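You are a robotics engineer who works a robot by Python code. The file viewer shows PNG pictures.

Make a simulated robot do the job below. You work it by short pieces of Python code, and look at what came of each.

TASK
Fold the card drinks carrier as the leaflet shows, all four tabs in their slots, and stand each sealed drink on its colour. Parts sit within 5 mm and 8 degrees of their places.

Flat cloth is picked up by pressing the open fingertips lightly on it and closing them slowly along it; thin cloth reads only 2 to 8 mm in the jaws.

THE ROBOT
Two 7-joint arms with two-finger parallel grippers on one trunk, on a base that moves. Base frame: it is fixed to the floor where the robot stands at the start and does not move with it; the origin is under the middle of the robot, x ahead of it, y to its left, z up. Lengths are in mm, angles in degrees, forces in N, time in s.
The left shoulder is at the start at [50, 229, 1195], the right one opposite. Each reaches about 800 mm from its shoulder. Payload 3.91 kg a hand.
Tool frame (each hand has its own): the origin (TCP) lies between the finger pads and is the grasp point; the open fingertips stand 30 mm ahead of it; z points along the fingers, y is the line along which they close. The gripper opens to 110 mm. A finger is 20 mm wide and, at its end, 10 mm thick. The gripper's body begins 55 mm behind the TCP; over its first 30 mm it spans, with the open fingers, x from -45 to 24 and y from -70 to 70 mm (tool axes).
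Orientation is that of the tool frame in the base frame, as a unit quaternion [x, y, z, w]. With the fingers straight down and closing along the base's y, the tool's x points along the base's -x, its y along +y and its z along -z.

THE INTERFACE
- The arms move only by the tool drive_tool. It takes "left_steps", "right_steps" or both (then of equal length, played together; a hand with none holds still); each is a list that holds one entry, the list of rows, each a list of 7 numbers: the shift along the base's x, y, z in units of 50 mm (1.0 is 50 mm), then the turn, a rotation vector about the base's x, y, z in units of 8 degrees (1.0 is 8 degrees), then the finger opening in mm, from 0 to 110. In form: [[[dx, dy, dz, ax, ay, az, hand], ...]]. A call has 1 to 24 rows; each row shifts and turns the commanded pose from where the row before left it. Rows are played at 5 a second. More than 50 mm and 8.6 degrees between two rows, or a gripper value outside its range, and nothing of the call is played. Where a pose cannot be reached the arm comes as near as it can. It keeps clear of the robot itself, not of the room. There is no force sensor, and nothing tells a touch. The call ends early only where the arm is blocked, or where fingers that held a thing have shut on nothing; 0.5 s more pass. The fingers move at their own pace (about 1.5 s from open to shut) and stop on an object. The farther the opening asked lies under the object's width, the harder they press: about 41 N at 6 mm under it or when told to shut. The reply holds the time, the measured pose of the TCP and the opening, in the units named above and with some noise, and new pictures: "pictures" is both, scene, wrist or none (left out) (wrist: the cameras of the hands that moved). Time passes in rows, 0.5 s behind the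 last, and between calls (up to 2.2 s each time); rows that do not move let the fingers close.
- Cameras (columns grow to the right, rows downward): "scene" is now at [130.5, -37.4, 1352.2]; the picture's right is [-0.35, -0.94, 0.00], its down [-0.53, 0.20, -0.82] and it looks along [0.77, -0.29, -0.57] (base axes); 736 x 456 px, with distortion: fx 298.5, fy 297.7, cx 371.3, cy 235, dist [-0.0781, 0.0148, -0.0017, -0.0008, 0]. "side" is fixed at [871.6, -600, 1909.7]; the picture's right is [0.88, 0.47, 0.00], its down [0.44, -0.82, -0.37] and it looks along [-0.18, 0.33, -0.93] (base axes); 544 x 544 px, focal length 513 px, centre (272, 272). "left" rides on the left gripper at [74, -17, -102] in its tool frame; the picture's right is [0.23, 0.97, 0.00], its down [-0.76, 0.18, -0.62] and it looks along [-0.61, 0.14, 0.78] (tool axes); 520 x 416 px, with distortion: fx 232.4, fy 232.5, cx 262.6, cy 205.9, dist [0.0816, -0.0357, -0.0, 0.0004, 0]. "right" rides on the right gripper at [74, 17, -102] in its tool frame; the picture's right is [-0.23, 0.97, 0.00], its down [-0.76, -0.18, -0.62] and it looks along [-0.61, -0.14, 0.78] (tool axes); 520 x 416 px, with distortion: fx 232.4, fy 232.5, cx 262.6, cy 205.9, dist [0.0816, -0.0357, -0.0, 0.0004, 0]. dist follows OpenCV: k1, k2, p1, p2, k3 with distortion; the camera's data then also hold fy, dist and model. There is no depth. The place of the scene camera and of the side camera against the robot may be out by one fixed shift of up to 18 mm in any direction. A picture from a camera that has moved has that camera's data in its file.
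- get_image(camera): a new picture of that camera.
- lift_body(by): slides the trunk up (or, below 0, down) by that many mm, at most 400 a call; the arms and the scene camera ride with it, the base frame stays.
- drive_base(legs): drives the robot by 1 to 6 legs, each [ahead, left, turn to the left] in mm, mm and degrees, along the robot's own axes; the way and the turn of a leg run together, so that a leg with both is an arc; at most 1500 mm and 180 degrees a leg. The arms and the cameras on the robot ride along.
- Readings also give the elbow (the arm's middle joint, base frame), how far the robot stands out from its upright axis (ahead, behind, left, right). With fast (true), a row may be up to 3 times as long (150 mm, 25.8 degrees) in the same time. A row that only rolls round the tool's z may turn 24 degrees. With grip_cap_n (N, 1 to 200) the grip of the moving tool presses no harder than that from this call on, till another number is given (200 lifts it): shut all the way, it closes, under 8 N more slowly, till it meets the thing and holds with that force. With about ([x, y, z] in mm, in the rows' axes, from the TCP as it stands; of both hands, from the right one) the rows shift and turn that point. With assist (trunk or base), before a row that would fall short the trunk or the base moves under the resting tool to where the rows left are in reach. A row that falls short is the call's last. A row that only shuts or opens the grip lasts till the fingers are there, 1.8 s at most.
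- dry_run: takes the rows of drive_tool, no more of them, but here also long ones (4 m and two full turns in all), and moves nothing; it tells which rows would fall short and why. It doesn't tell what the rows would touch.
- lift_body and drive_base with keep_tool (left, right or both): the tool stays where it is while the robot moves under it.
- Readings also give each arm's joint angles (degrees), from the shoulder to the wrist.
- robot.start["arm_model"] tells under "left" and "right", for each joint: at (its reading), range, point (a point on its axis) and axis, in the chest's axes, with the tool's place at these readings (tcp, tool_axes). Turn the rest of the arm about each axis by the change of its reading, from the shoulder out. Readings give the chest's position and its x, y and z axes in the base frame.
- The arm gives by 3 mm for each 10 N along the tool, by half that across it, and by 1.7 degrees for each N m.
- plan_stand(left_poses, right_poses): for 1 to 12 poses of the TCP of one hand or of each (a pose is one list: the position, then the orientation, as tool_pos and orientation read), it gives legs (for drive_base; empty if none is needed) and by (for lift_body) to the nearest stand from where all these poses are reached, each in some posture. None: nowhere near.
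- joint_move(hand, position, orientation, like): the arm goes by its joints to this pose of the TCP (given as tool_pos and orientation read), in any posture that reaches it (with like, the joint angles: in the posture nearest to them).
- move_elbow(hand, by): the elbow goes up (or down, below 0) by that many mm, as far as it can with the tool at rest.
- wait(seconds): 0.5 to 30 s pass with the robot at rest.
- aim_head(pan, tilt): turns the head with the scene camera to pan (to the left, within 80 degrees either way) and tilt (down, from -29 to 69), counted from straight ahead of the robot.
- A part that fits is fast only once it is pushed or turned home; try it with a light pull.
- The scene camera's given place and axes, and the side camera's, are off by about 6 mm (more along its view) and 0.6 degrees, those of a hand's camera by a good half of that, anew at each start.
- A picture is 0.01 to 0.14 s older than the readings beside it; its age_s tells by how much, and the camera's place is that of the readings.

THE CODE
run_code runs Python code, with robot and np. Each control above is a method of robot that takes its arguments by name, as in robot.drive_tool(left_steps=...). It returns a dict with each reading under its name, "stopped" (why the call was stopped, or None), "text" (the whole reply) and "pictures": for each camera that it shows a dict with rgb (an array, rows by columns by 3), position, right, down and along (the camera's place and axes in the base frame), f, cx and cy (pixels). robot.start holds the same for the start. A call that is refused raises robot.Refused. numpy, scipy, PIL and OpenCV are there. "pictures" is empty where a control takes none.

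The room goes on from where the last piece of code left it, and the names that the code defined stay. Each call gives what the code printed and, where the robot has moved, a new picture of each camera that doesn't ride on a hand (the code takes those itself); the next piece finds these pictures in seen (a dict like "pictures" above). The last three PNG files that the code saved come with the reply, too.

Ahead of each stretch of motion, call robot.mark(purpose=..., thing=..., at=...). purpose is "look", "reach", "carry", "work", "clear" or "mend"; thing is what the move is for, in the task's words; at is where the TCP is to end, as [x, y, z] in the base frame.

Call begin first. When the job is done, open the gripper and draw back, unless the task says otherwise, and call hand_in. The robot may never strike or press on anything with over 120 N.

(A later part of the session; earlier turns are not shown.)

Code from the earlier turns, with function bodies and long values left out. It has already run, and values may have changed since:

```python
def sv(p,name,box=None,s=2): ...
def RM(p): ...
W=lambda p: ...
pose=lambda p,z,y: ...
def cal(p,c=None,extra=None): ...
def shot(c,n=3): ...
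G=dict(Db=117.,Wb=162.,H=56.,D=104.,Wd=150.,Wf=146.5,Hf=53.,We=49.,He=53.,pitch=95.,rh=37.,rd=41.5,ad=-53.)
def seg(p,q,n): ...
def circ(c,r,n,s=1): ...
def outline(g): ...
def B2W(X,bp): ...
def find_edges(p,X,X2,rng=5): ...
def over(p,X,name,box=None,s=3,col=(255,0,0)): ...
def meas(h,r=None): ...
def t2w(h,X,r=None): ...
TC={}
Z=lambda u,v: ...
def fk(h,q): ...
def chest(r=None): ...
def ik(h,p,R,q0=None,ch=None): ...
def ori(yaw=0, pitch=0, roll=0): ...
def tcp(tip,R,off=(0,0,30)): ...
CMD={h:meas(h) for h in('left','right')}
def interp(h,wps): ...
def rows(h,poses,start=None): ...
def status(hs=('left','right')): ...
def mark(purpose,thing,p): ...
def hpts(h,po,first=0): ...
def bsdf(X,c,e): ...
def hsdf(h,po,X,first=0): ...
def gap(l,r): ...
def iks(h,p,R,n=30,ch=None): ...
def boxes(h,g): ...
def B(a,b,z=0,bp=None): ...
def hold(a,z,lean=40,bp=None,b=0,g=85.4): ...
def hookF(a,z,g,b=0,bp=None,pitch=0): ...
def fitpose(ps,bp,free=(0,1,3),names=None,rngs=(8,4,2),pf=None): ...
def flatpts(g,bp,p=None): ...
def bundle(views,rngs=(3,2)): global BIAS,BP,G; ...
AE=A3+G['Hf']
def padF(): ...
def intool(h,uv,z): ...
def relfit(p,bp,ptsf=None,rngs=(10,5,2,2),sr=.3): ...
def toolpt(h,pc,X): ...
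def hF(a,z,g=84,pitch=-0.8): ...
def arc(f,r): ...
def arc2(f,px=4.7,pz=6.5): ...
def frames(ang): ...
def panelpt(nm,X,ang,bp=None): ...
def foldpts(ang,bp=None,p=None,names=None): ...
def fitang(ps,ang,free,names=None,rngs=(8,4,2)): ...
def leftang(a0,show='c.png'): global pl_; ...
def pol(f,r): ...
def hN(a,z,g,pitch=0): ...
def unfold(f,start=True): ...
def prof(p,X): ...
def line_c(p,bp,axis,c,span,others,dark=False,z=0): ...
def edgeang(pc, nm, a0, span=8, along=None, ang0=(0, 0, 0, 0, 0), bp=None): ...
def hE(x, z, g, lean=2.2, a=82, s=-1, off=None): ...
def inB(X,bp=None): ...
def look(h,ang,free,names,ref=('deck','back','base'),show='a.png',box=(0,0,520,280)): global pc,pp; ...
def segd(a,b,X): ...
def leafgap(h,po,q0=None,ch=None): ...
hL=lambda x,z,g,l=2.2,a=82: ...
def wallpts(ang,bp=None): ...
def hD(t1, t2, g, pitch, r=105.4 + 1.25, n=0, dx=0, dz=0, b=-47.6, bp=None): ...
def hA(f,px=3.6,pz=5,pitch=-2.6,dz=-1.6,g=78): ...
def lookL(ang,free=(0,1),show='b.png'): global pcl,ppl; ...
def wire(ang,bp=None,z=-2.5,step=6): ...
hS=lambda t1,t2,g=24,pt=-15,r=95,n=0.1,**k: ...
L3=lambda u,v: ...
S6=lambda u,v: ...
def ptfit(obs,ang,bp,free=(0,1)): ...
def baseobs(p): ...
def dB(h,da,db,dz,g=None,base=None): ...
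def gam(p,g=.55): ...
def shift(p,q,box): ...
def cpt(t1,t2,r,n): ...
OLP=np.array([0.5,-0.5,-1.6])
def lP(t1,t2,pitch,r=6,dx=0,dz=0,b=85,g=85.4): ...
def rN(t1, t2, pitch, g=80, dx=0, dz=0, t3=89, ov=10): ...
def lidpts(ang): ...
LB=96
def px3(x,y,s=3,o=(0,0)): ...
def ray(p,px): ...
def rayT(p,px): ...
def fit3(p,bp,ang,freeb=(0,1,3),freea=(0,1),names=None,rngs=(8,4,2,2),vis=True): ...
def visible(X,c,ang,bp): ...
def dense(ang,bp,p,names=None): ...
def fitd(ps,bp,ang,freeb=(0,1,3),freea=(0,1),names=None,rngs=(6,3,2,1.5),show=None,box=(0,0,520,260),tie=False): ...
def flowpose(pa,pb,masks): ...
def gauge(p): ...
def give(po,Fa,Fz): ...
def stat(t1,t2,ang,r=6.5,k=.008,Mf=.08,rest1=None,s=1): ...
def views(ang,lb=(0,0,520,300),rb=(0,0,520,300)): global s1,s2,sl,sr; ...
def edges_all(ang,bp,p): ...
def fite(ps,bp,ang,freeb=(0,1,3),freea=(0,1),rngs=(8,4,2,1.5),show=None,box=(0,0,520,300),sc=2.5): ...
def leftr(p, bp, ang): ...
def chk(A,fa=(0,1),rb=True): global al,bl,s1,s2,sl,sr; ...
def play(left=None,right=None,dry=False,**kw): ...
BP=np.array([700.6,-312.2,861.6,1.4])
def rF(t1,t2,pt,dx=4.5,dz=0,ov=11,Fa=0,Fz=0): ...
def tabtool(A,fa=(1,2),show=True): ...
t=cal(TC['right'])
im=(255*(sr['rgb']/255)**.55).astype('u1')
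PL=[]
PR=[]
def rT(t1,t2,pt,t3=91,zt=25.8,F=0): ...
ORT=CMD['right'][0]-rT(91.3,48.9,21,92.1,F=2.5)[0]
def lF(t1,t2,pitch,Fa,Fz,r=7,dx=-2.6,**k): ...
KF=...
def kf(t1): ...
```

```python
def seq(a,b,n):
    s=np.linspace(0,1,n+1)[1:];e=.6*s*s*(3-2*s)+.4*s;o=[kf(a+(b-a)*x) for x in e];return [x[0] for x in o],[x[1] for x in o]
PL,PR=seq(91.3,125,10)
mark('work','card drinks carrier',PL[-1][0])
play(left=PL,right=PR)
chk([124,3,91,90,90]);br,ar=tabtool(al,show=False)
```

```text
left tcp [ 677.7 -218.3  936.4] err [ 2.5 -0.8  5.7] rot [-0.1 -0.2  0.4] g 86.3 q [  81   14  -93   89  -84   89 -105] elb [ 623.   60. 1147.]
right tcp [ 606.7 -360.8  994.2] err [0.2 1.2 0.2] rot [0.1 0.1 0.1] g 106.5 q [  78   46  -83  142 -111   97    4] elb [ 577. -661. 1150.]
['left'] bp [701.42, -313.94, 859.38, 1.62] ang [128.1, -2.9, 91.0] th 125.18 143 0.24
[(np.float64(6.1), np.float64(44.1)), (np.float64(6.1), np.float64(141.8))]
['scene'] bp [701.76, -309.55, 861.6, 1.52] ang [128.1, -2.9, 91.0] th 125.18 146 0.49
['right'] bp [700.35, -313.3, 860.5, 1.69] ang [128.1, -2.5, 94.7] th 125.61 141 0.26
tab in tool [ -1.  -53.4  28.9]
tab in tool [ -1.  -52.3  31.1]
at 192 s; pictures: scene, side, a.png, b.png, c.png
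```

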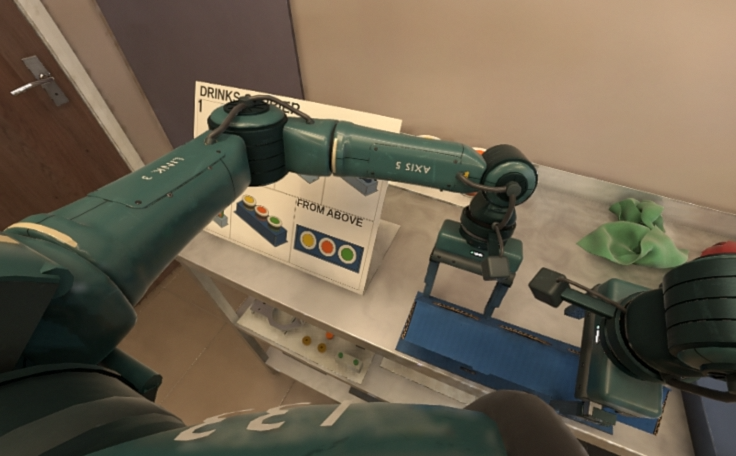

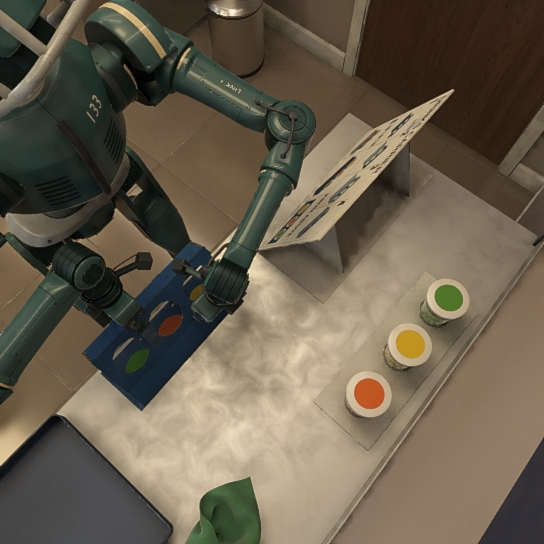

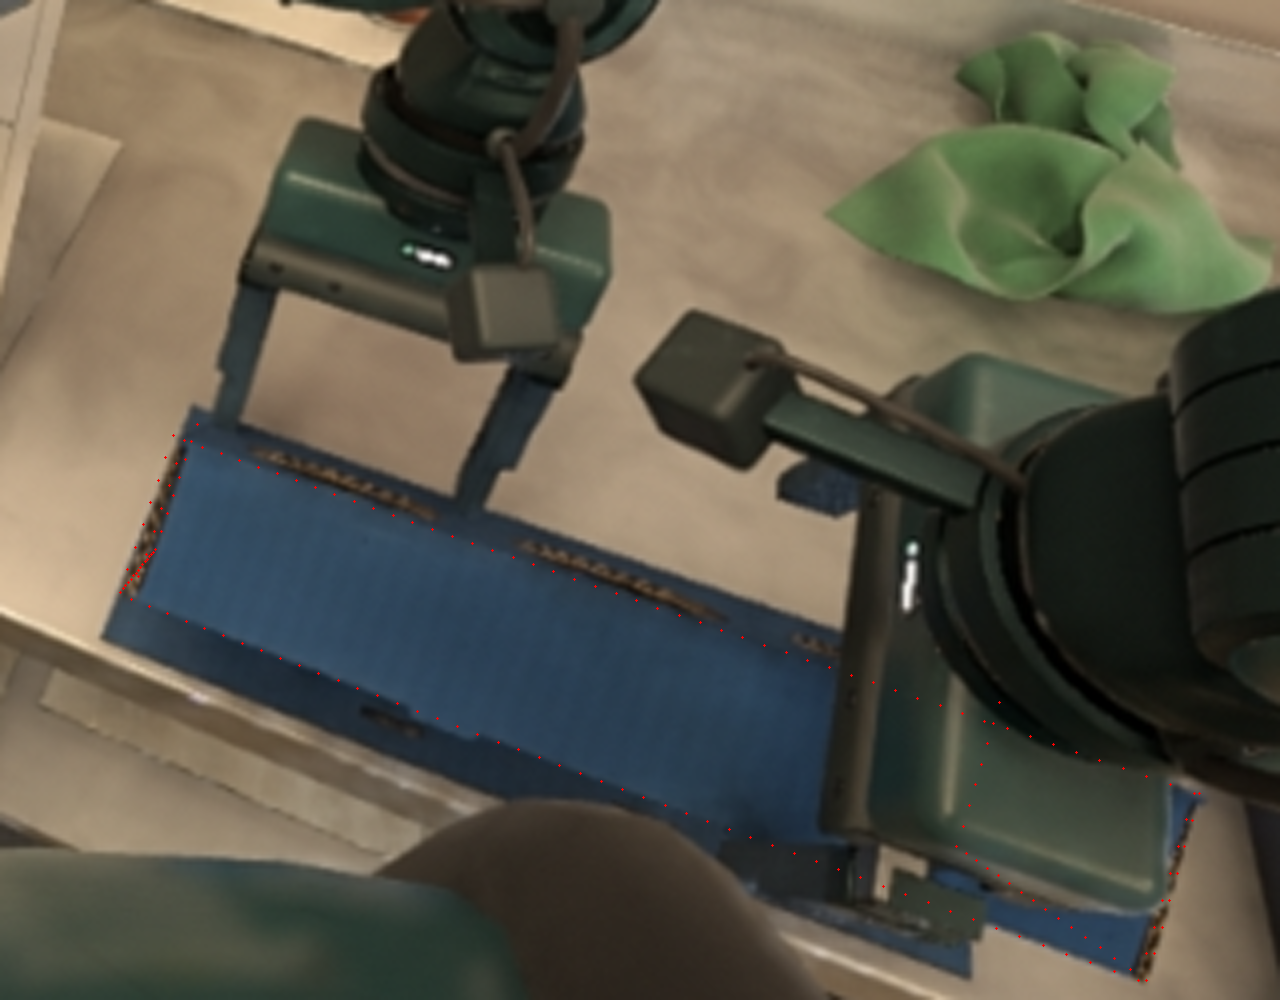

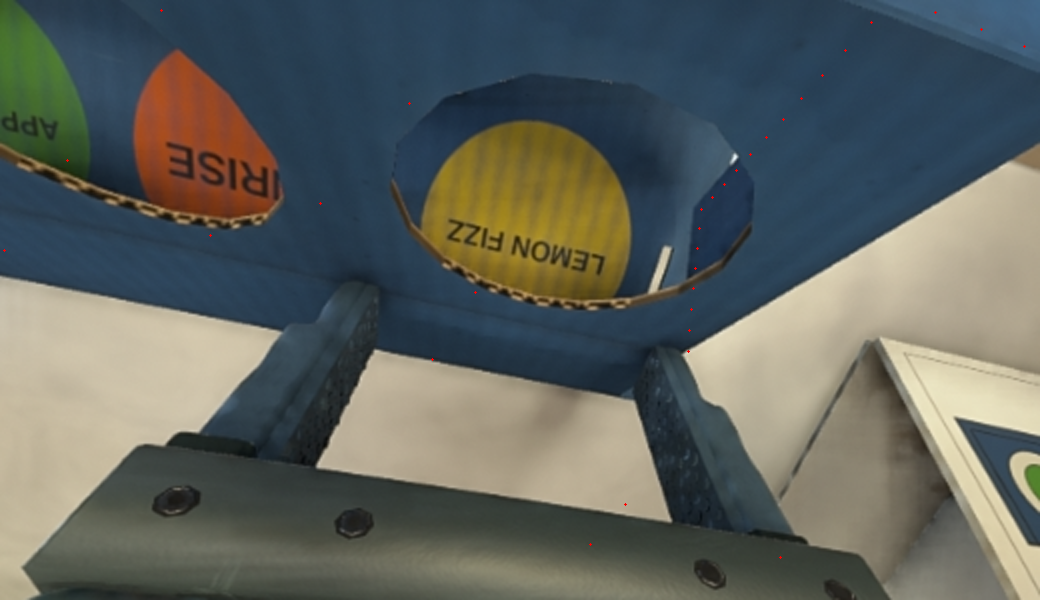

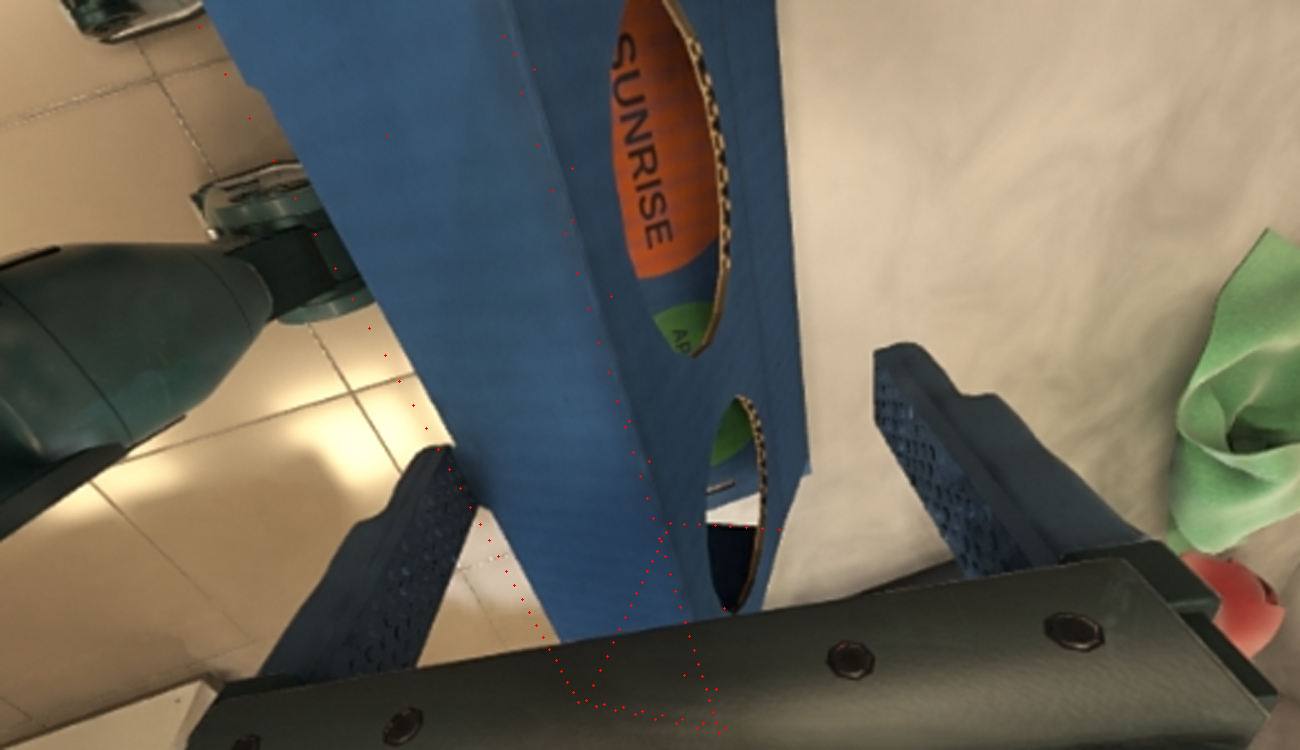

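```python
ORT=np.zeros(3);ORT=CMD['right'][0]-rT(128.1,-2.7,15.33,94.7,zt=28.9,F=5)[0];print(ORT)
OL=CMD['left'][0]-lF(128.1,-2.8,-15,-10,-19,r=6.1)[0];print(OL)
KF=np.array([[128.1,-2.7,-15,-10,-19,15.33,5,94.7],[136,-15,-15,-11,-20,17.3,6,98.5],[143,-27,-15,-12,-21,17.5,7,99],[150,-38,-15,-13,-22,17.5,8,98],[156,-47,-15,-15,-23,17.5,9,97]])
def kf(t1):
    k=[np.interp(t1,KF[:,0],KF[:,i]) for i in range(8)];l=lF(k[0],k[1],k[2],k[3],k[4],r=6.1);return (l[0]+OL,)+l[1:],rT(k[0],k[1],k[5],k[7],zt=28.6,F=k[6]),k
for t1 in (128.1,132,136,143,150,156):
    l,r,k=kf(t1);X=lidpts([k[0],k[1],91,90,90])
    print(t1,inB(l[0]).round(1),inB(r[0]).round(1),gap(l,r),ik('right',r[0],r[1])[0][3].round(1),round(hsdf('right',r,X,2).min(),1),round(hsdf('left',l,X,4).min(),1))
PL,PR=seq(128.1,136,4)
assert np.abs(OL).max()<3 and max(ik('right',r[0],r[1])[0][3] for r in PR)<143.6
mark('work','card drinks carrier',PL[-1][0])
play(left=PL,right=PR)
chk([136,-15,98,90,90]);br,ar=tabtool(al,show=False)
```

```text
[-1.4 -0.1 -3.4]
[ 0.5  0.  -0.7]
128.1 [-23.1  95.3  69.1] [-95.2 -47.4 132.1] 17.5 142.0 43.0 50.7
132 [-25.9  95.3  66.6] [-95.5 -47.4 132.9] 20.1 142.6 45.0 48.2
136 [-28.5  95.3  63.9] [-95.6 -47.4 133.4] 22.7 143.2 47.0 45.5
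143 [-32.6  95.3  58.6] [-94.3 -47.4 136.3] 28.7 143.1 49.6 39.1
150 [-36.2  95.3  52.8] [-93.5 -47.4 137.8] 34.2 143.0 51.0 33.6
156 [-39.   95.3  47.4] [-92.5 -47.4 138.1] 38.3 142.8 51.4 29.1
left tcp [ 673.2 -217.5  930.4] err [3.4 0.1 4.9] rot [-0.2 -0.3  0.4] g 86.3 q [  81   14  -93   90  -85   88 -104] elb [ 624.   64. 1144.]
right tcp [ 606.6 -360.7  994.2] err [ 0.4  1.2 -0.8] rot [0.2 0.3 0.1] g 106.5 q [  78   46  -83  143 -113   98    5] elb [ 577. -662. 1150.]
['left'] bp [699.83, -312.41, 859.93, 1.64] ang [136.8, -16.3, 98.0] th 120.45 134 0.24
[(np.float64(4.3), np.float64(43.9)), (np.float64(3.4), np.float64(142.0))]
['scene'] bp [701.05, -310.76, 861.6, 1.68] ang [136.8, -16.3, 98.0] th 120.45 51 0.08
['right'] bp [699.5, -313.17, 861.2, 1.83] ang [136.8, -15.8, 99.6] th 121.02 131 0.24
tab in tool [ -1.2 -53.4  28.7]
tab in tool [ -1.2 -52.4  31. ]
at 193 s; pictures: scene, side, a.png, b.png, c.png
```

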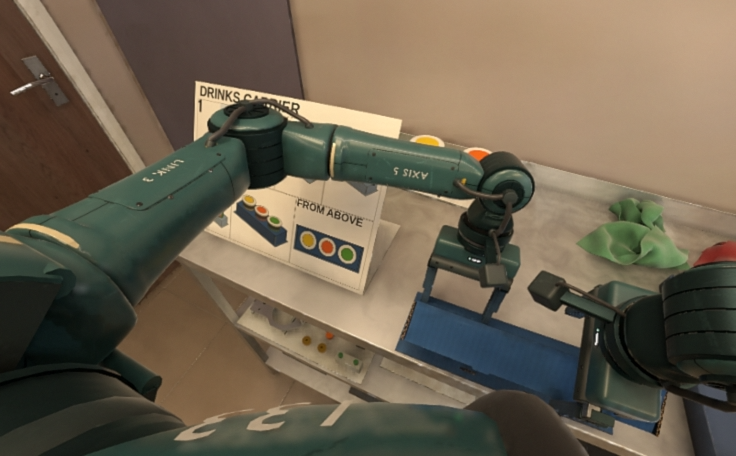

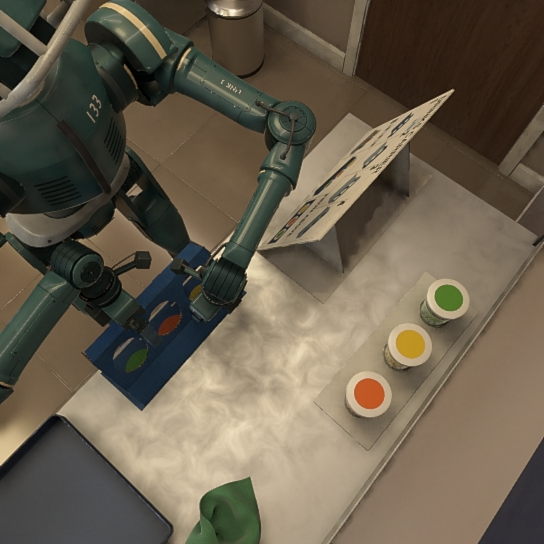

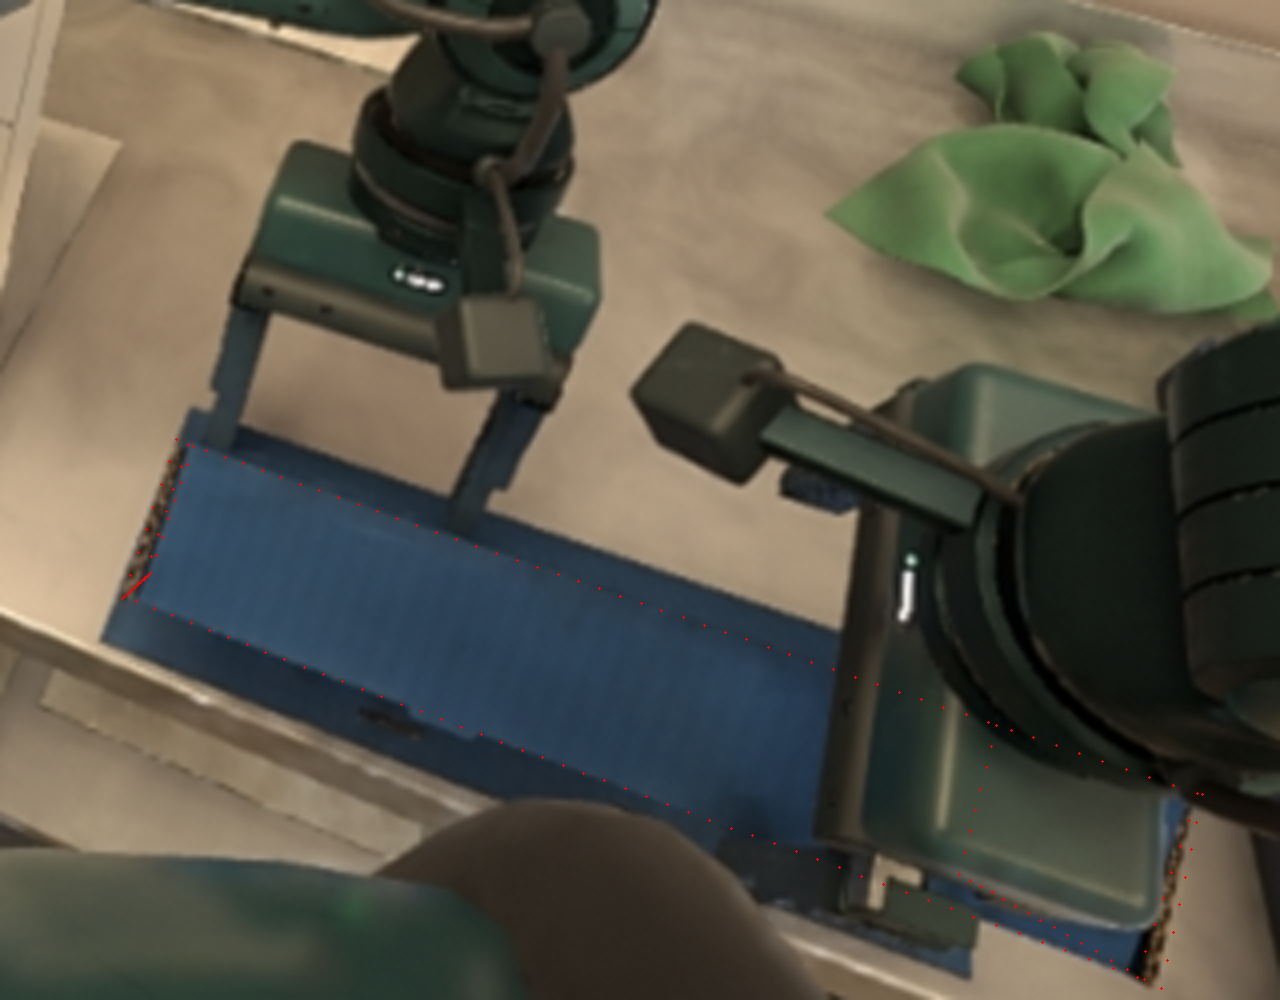

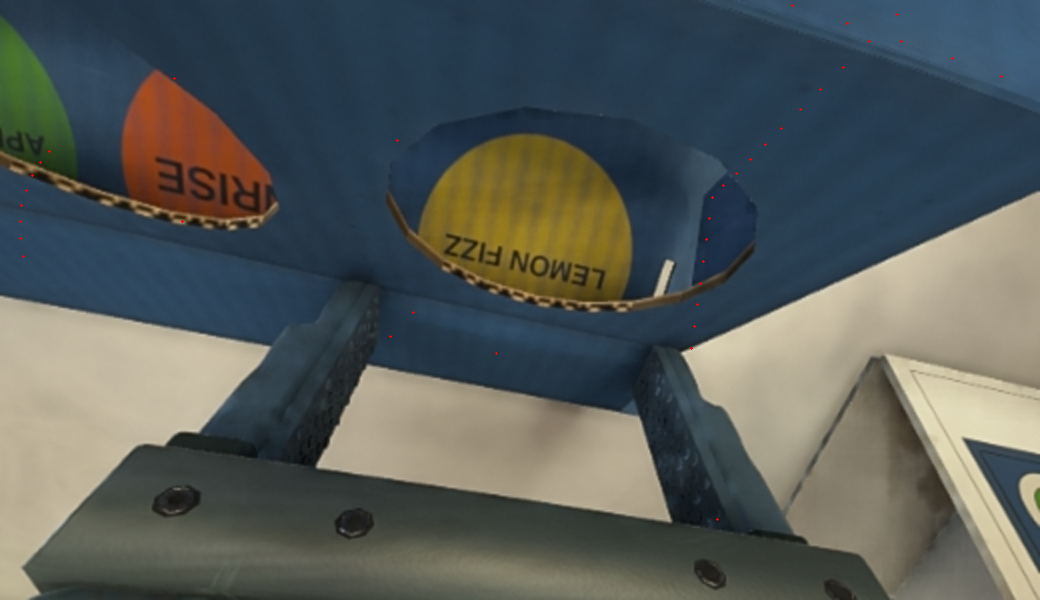

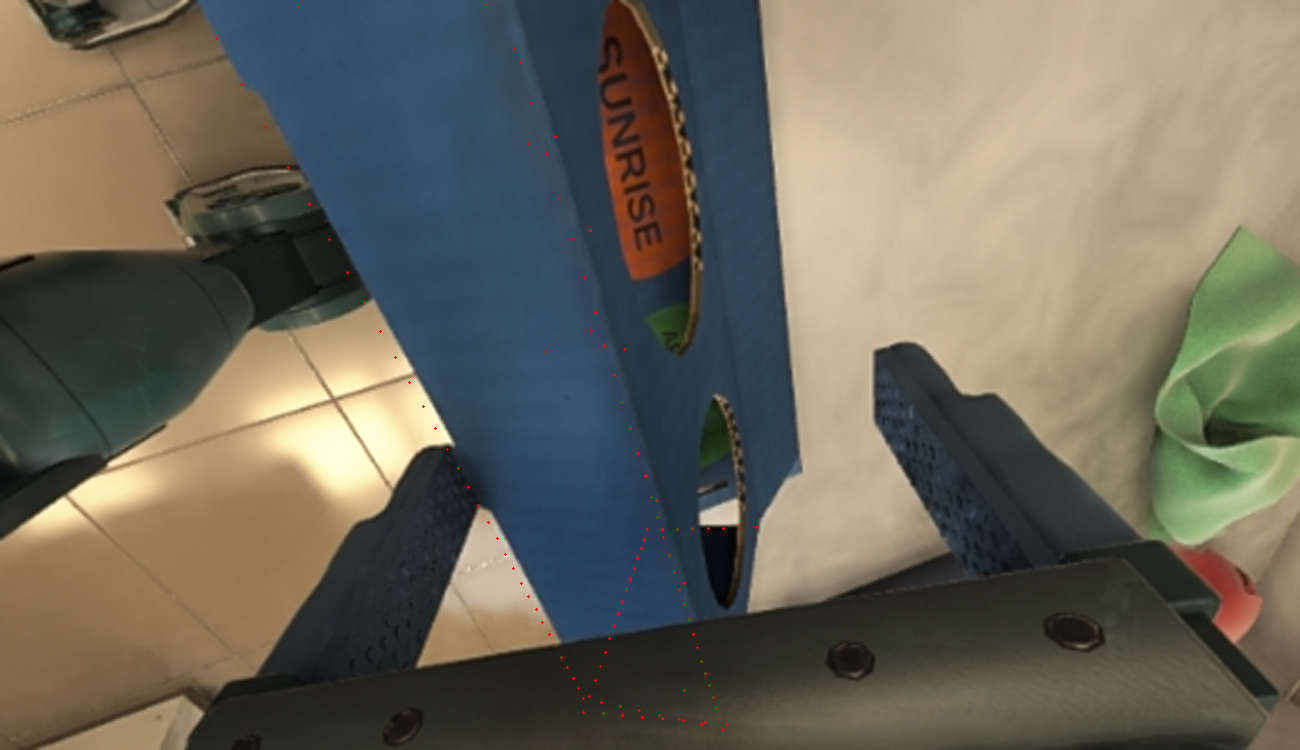

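```python
BP=np.array([700.3,-312.2,861.6,1.4])
def recal(k,rl,zt):
    global ORT,OL
    ORT=np.zeros(3);ORT=CMD['right'][0]-rT(k[0],k[1],k[5],k[7],zt=zt,F=k[6])[0];OL=CMD['left'][0]-lF(*k[:5],r=rl)[0];print('ORT',ORT,'OL',OL)
def kf(t1):
    o=np.argsort(KF[:,0]);k=[np.interp(t1,KF[o,0],KF[o,i]) for i in range(10)];l=lF(*k[:5],r=k[8]);return (l[0]+OL,)+l[1:],rT(k[0],k[1],k[5],k[7],zt=k[9],F=k[6]),k
KF=np.array([[136.8,-16,-15,-11,-17,17.3,5,99.6,4.6,28.7],[144,-26,-15,-13.5,-18,16,6,98.5,5.0,28.7],[152,-37.5,-15,-16,-19,15,7,95,5.4,28.7]])
recal(KF[0],4.6,28.7)
PL,PR=seq(136.8,152,6)
print([(gap(l,r),ik('right',r[0],r[1])[0][3].round(1)) for l,r in zip(PL,PR)])
assert np.abs(OL).max()<3 and max(ik('right',r[0],r[1])[0][3] for r in PR)<143.6
mark('work','card drinks carrier',PL[-1][0])
play(left=PL,right=PR)
chk([152,-37.5,95,90,90]);br,ar=tabtool(al,show=False)
def rread(t1,t2,bp=None):
    p,R,g=meas('left');x,_,z=inB(p+R.apply([9.5,0,33]),bp)+[1.2,0,1.6];d=np.array([x,z])-cpt(t1,t2,0,0);th=np.radians(t1+t2)
    print('left r,n',round(d@[np.cos(th),np.sin(th)],1),round(d@[np.sin(th),-np.cos(th)],1),'corner',inB(panelpt('endL',[[G['H']+3.1,203.5,-1.25]],[t1,t2,89,90,90]))[0])
rread(*al[:2])
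```

```text
ORT [-1.2 -0.1 -2.3] OL [0.5 0.  0.2]
[(23.3, np.float64(143.1)), (24.3, np.float64(142.9)), (25.6, np.float64(142.6)), (28.0, np.float64(142.5)), (30.0, np.float64(142.4)), (31.3, np.float64(142.3))]
left tcp [ 663.7 -219.   918.2] err [ 3.5 -1.2  4.4] rot [-0.7  0.1  0.5] g 86.5 q [  79   15  -94   92  -86   87 -104] elb [ 623.   70. 1137.]
right tcp [ 604.9 -361.2  994.2] err [ 0.5  0.8 -1.5] rot [-0.2 -0.1  0.2] g 106.5 q [  78   46  -83  142 -111   98    5] elb [ 578. -658. 1152.]
['left'] bp [695.86, -312.92, 859.55, 2.45] ang [147.9, -33.5, 95.0] th 114.32 125 0.27
[(np.float64(-1.4), np.float64(42.6)), (np.float64(-7.4), np.float64(144.1))]
['scene'] bp [697.13, -307.97, 861.6, 2.69] ang [147.9, -33.5, 95.0] th 114.32 66 0.38
['right'] bp [696.1, -311.84, 860.5, 2.91] ang [147.9, -33.4, 98.2] th 114.46 131 0.22
tab in tool [ -2.  -53.   26.5]
tab in tool [ -2.  -52.3  28.9]
left r,n 2.5 -3.6 corner [-96.5 150.2   8.9]
at 195 s; pictures: scene, side, a.png, b.png, c.png
```

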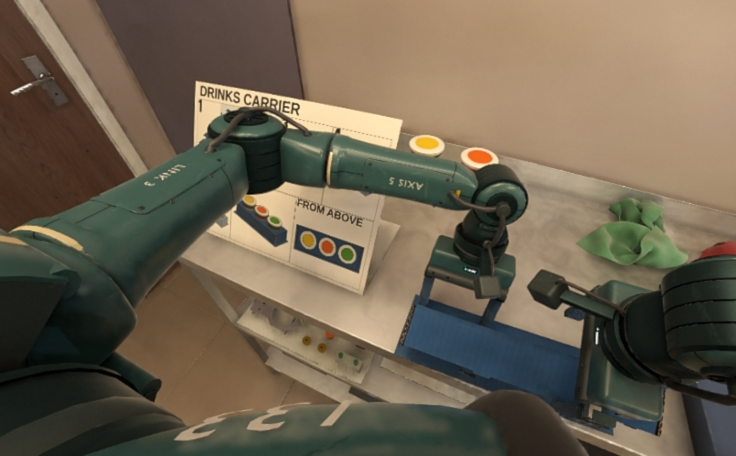

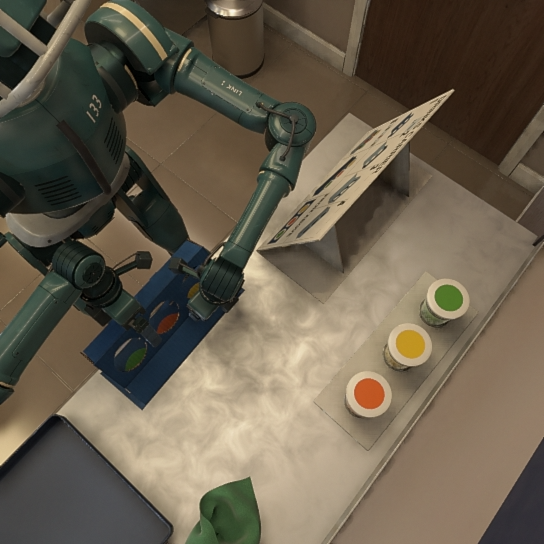

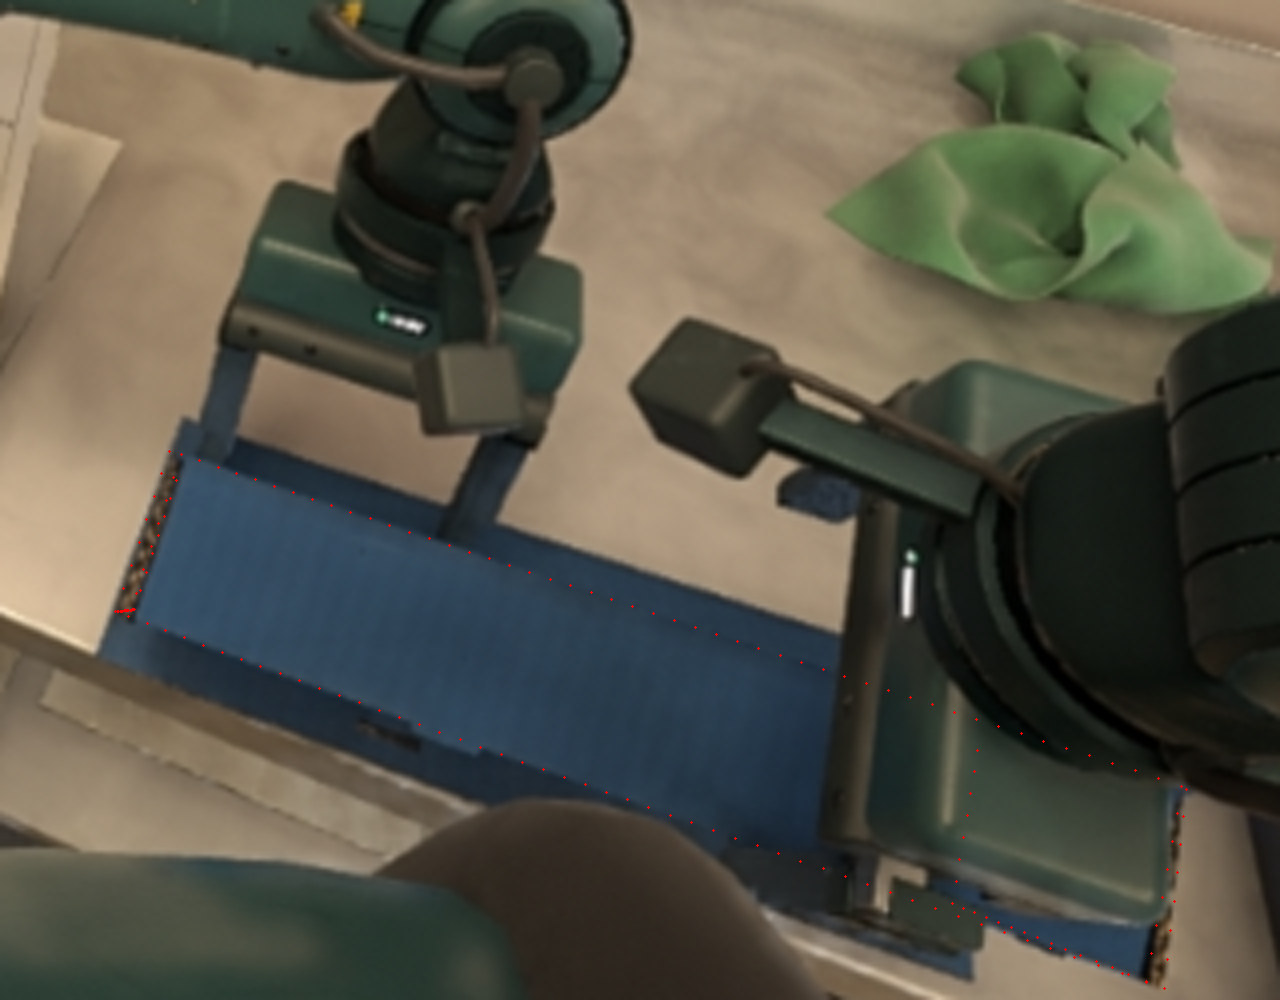

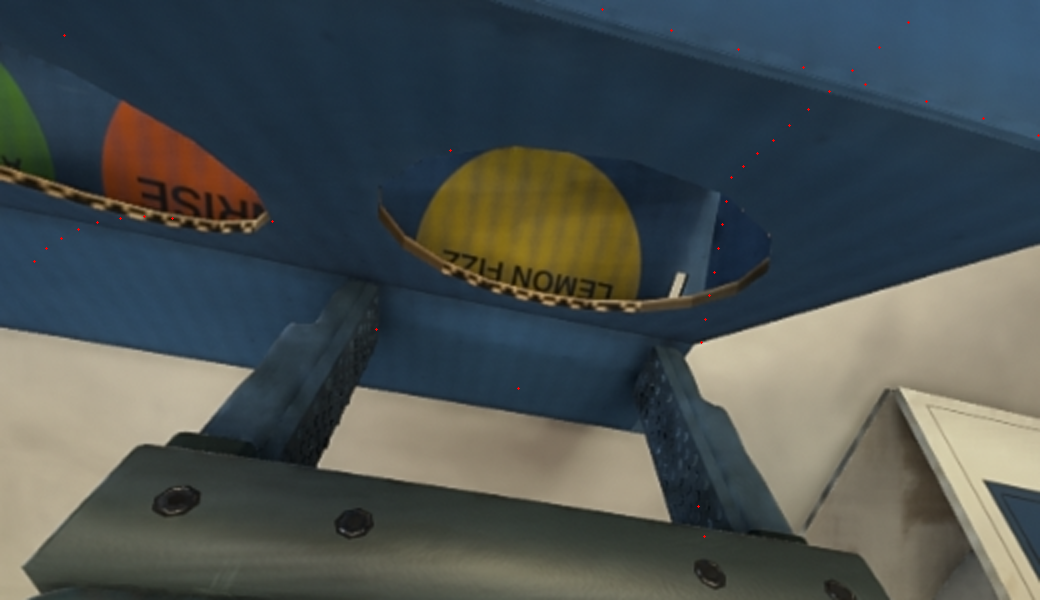

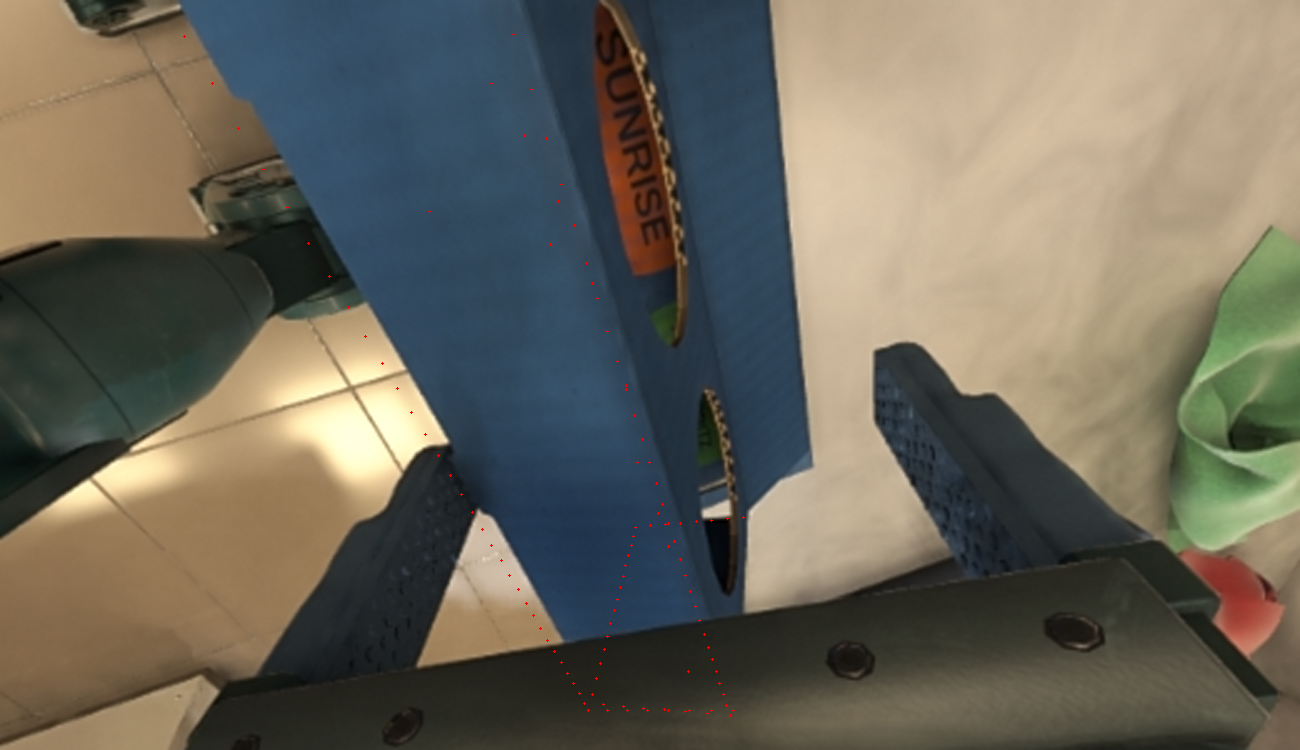

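```python
BP=np.array([696.3,-311.8,861.6,2.6]);rread(*al[:2])
YH=1.4
_lP=lP
def lP(t1,t2,pitch,r=6,dx=0,dz=0,b=85,g=85.4):
    x,z=cpt(t1,t2,r,1.25);R=ori(YH,pitch);return (tcp(B(x+dx,b,z+dz)+OLP,R,(9.5,0,33)),R,g)
def rT(t1,t2,pt,t3=91,zt=25.8,F=0):
    P=panelpt('front',[[AE+2.3,-47.6,-2.5]],[t1,t2,t3,90,90])[0];R=ori(-90+YH,pt);th=np.radians(t1+t2)
    return give((tcp(P,R,(0,-53.2,zt))+ORT,R,108),F*np.sin(th),-F*np.cos(th))
KF=np.array([[147.9,-33.5,-15,-13,-15,15,6,98.2,1.0,26.5],[153,-40.5,-15,-13,-18,14.5,6.5,95.5,1.0,26.5],[158,-47.7,-15,-13,-20,14,7,92,1.0,26.5]])
recal(KF[0],1.0,26.5)
PL,PR=seq(147.9,158,5)
X=lidpts([158,-47.7,92,90,90]);print([(gap(l,r),ik('right',r[0],r[1])[0][3].round(1)) for l,r in zip(PL,PR)],hsdf('left',PL[-1],X,4).min(),inB(PL[-1][0])-inB(CMD['left'][0]),inB(PR[-1][0])-inB(CMD['right'][0]))
assert np.abs(OL).max()<4 and max(ik('right',r[0],r[1])[0][3] for r in PR)<143.6 and hsdf('left',PL[-1],X,4).min()>10
mark('work','card drinks carrier',PL[-1][0])
play(left=PL,right=PR)
chk([158,-47.7,92,90,90]);br,ar=tabtool(al,show=False);rread(*al[:2])
```

```text
left r,n 0.0 1.8 corner [-96.5 150.2   8.9]
ORT [-2.3  2.2 -0.9] OL [ 1.9  0.7 -0.4]
[(32.7, np.float64(142.2)), (35.0, np.float64(142.2)), (37.8, np.float64(142.1)), (40.5, np.float64(142.0)), (42.2, np.float64(141.9))] 32.37162100310149 [ -4.4   0.  -10.2] [-0.9 -0.   2.4]
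left tcp [ 658.1 -217.9  906.7] err [2.3 0.1 3.1] rot [-0.6 -0.   0.4] g 86.5 q [  78   15  -95   92  -87   86 -103] elb [ 623.   68. 1130.]
right tcp [ 603.6 -360.8  998.8] err [0.2 1.3 0.7] rot [-0.3 -0.  -0.1] g 106.5 q [  79   45  -82  142 -109   98    5] elb [ 578. -659. 1149.]
['left'] bp [696.07, -311.85, 860.4, 2.62] ang [159.2, -48.8, 92.0] th 110.37 115 0.25
[(np.float64(-0.2), np.float64(42.7)), (np.float64(-12.0), np.float64(145.5))]
['scene'] bp [695.78, -310.06, 861.6, 1.66] ang [159.2, -48.8, 92.0] th 110.37 70 0.47
['right'] bp [695.23, -311.6, 860.46, 2.89] ang [159.2, -48.9, 90.8] th 110.26 124 0.23
tab in tool [ -2.6 -53.2  27.4]
tab in tool [ -2.6 -52.9  29.9]
left r,n -1.3 0.6 corner [-102.5  150.2    2.6]
at 197 s; pictures: scene, side, a.png, b.png, c.png
```

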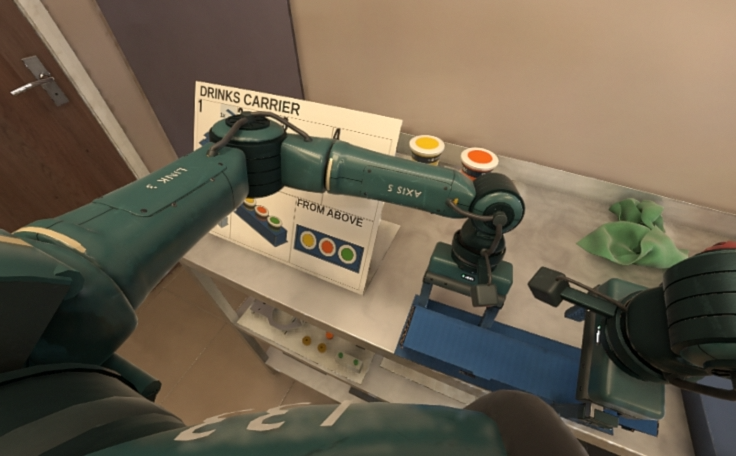

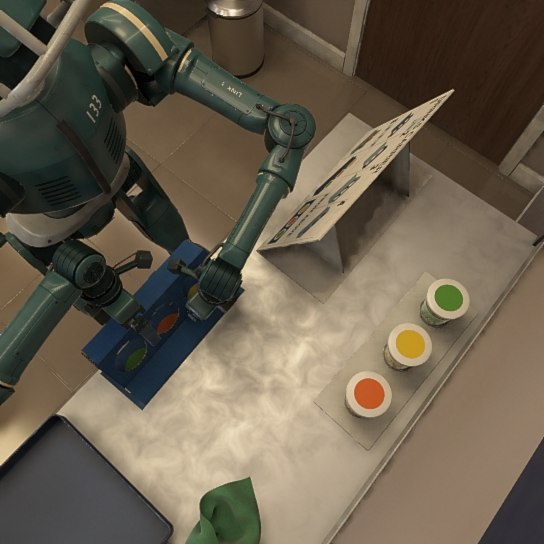

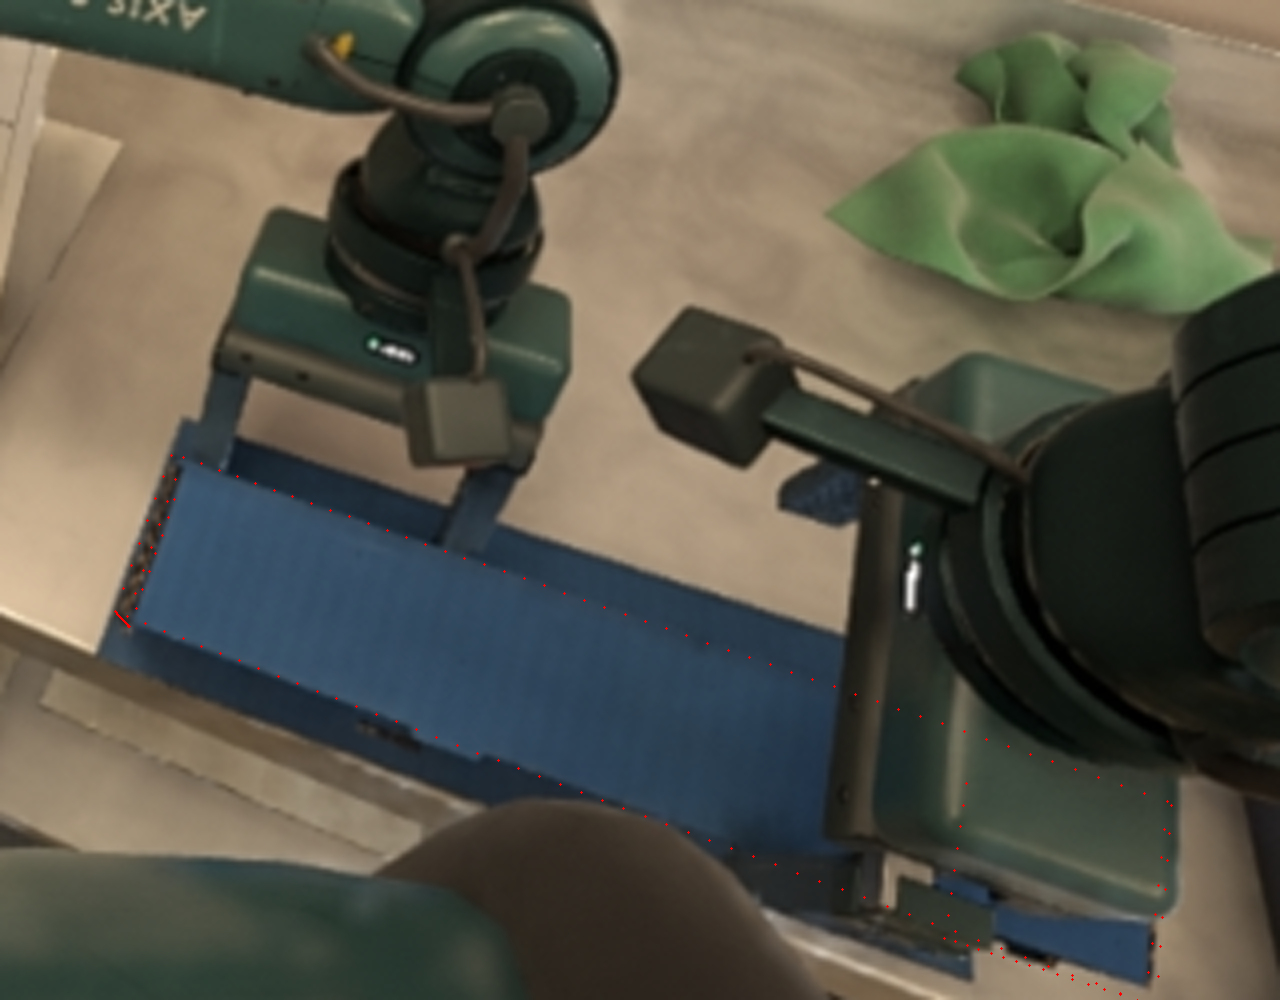

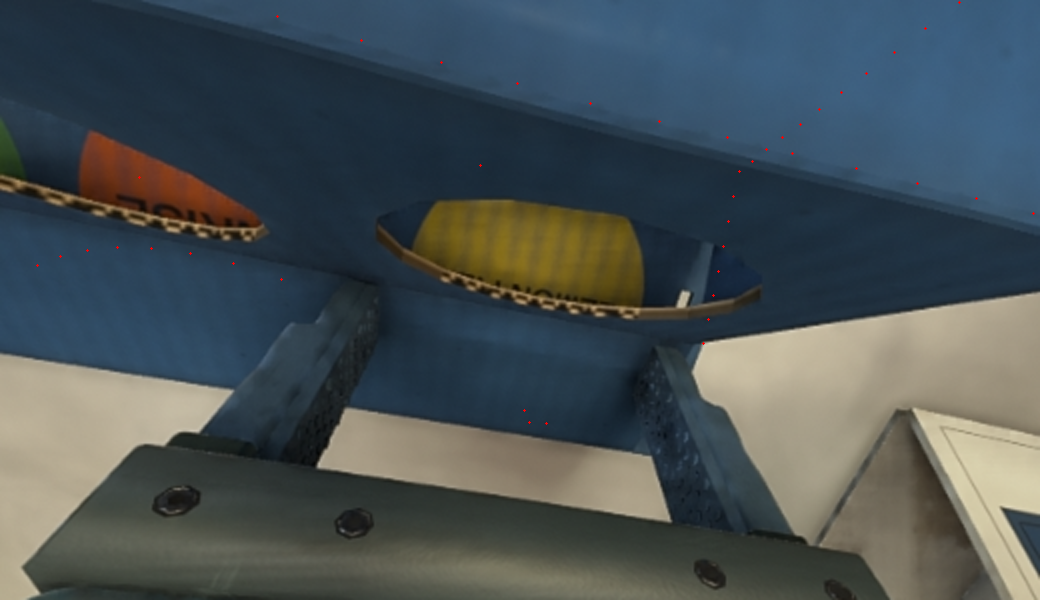

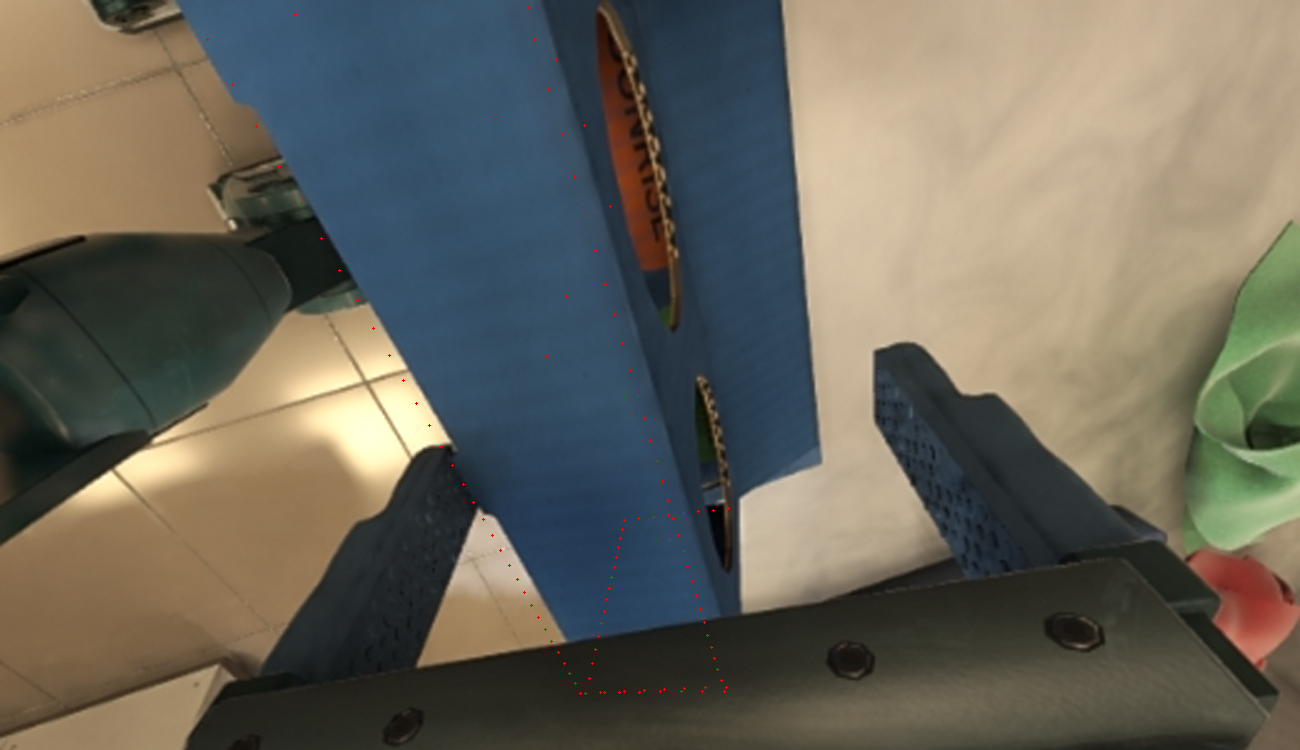

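```python
sl0=sl
last=robot.wait(seconds=6);status()
sl=shot('left');sr=shot('right');flowpose(sl0,sl,[((440,195,520,300),0),((200,100,330,150),0)]);bl,al=fite(cal(sl),BP,al,(0,1,2,3));br,ar=tabtool(al,show=False)
def lW(t1,rho,Fa=0,Fz=0,pitch=-15):
    t=np.radians(t1);x=rho*np.cos(t)+1.25*np.sin(t);z=-1.25+rho*np.sin(t)-1.25*np.cos(t);R=ori(YH,pitch)
    return give((tcp(B(x-1.2,LB,z)+OLP+[0,.7,0],R,(9.5,0,33)),R,85.4),Fa,Fz)
print(CMD['left'][0]-lW(159.2,54,-9,-11)[0])
```

```text
left tcp [ 658.6 -219.1  906.5] err [ 2.7 -1.   2.9] rot [-0.6  0.1  0.5] g 86.5 q [  78   15  -95   92  -87   86 -103] elb [ 623.   68. 1130.]
right tcp [ 603.7 -360.8  998.8] err [0.3 1.2 0.7] rot [-0.3 -0.  -0.1] g 106.5 q [  79   45  -82  142 -109   98    5] elb [ 578. -659. 1149.]
(440, 195, 520, 300) 4 [0.3199999928474426, 0.8100000023841858]
(200, 100, 330, 150) 15 [-0.03999999910593033, 0.20000000298023224]
['left'] bp [696.28, -310.8, 858.37, 2.77] ang [160.1, -50.2, 92.0] th 109.88 117 0.28
['right'] bp [695.38, -311.76, 860.24, 2.93] ang [160.1, -50.0, 90.2] th 110.02 124 0.21
tab in tool [ -2.8 -53.3  27.5]
tab in tool [ -2.8 -53.   30. ]
[-0.8 -0.2 -1.5]
at 203 s; pictures: scene, side
```

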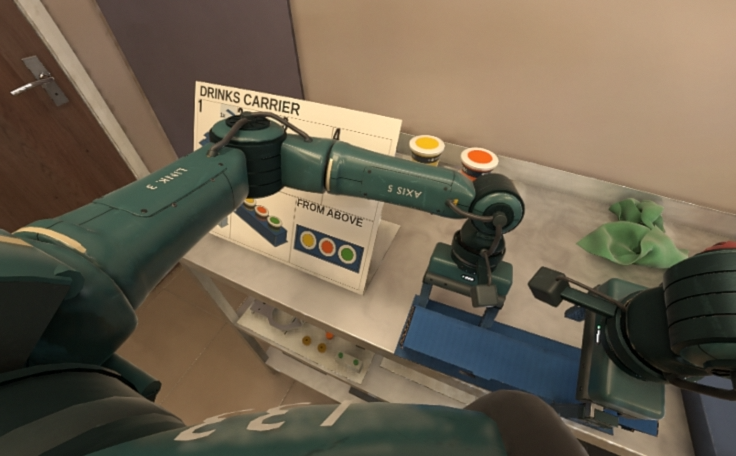

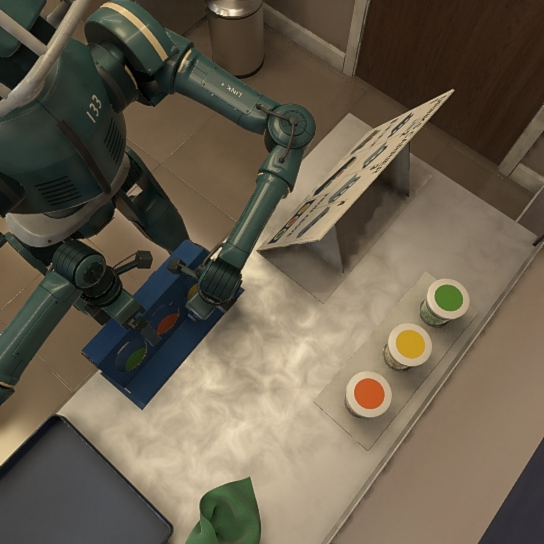

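```python
sl0=sl
last=robot.wait(seconds=5);status()
sl=shot('left');sr=shot('right');flowpose(sl0,sl,[((440,195,520,300),0),((200,100,330,150),0)]);bl,al=fite(cal(sl),BP,al,(0,1,2,3));br,ar=tabtool(al,show=False);rread(*al[:2])
```

```text
left tcp [ 658.5 -219.1  906.4] err [ 2.6 -1.   2.8] rot [-0.6  0.1  0.5] g 86.5 q [  78   15  -95   92  -87   86 -103] elb [ 623.   68. 1130.]
right tcp [ 603.6 -360.9  998.8] err [0.2 1.2 0.7] rot [-0.3 -0.  -0.1] g 106.5 q [  79   45  -82  142 -109   98    5] elb [ 578. -659. 1149.]
(440, 195, 520, 300) 4 [0.0, 0.27000001072883606]
(200, 100, 330, 150) 16 [0.009999999776482582, 0.0]
['left'] bp [696.64, -310.9, 858.37, 2.75] ang [160.8, -50.9, 92.0] th 109.88 118 0.29
['right'] bp [695.55, -311.73, 860.47, 2.98] ang [160.8, -50.8, 89.9] th 109.94 126 0.22
tab in tool [ -2.9 -53.3  27.4]
tab in tool [ -2.8 -53.   29.9]
left r,n -0.5 1.7 corner [-103.2  150.2    1.7]
at 208 s; pictures: scene, side
```

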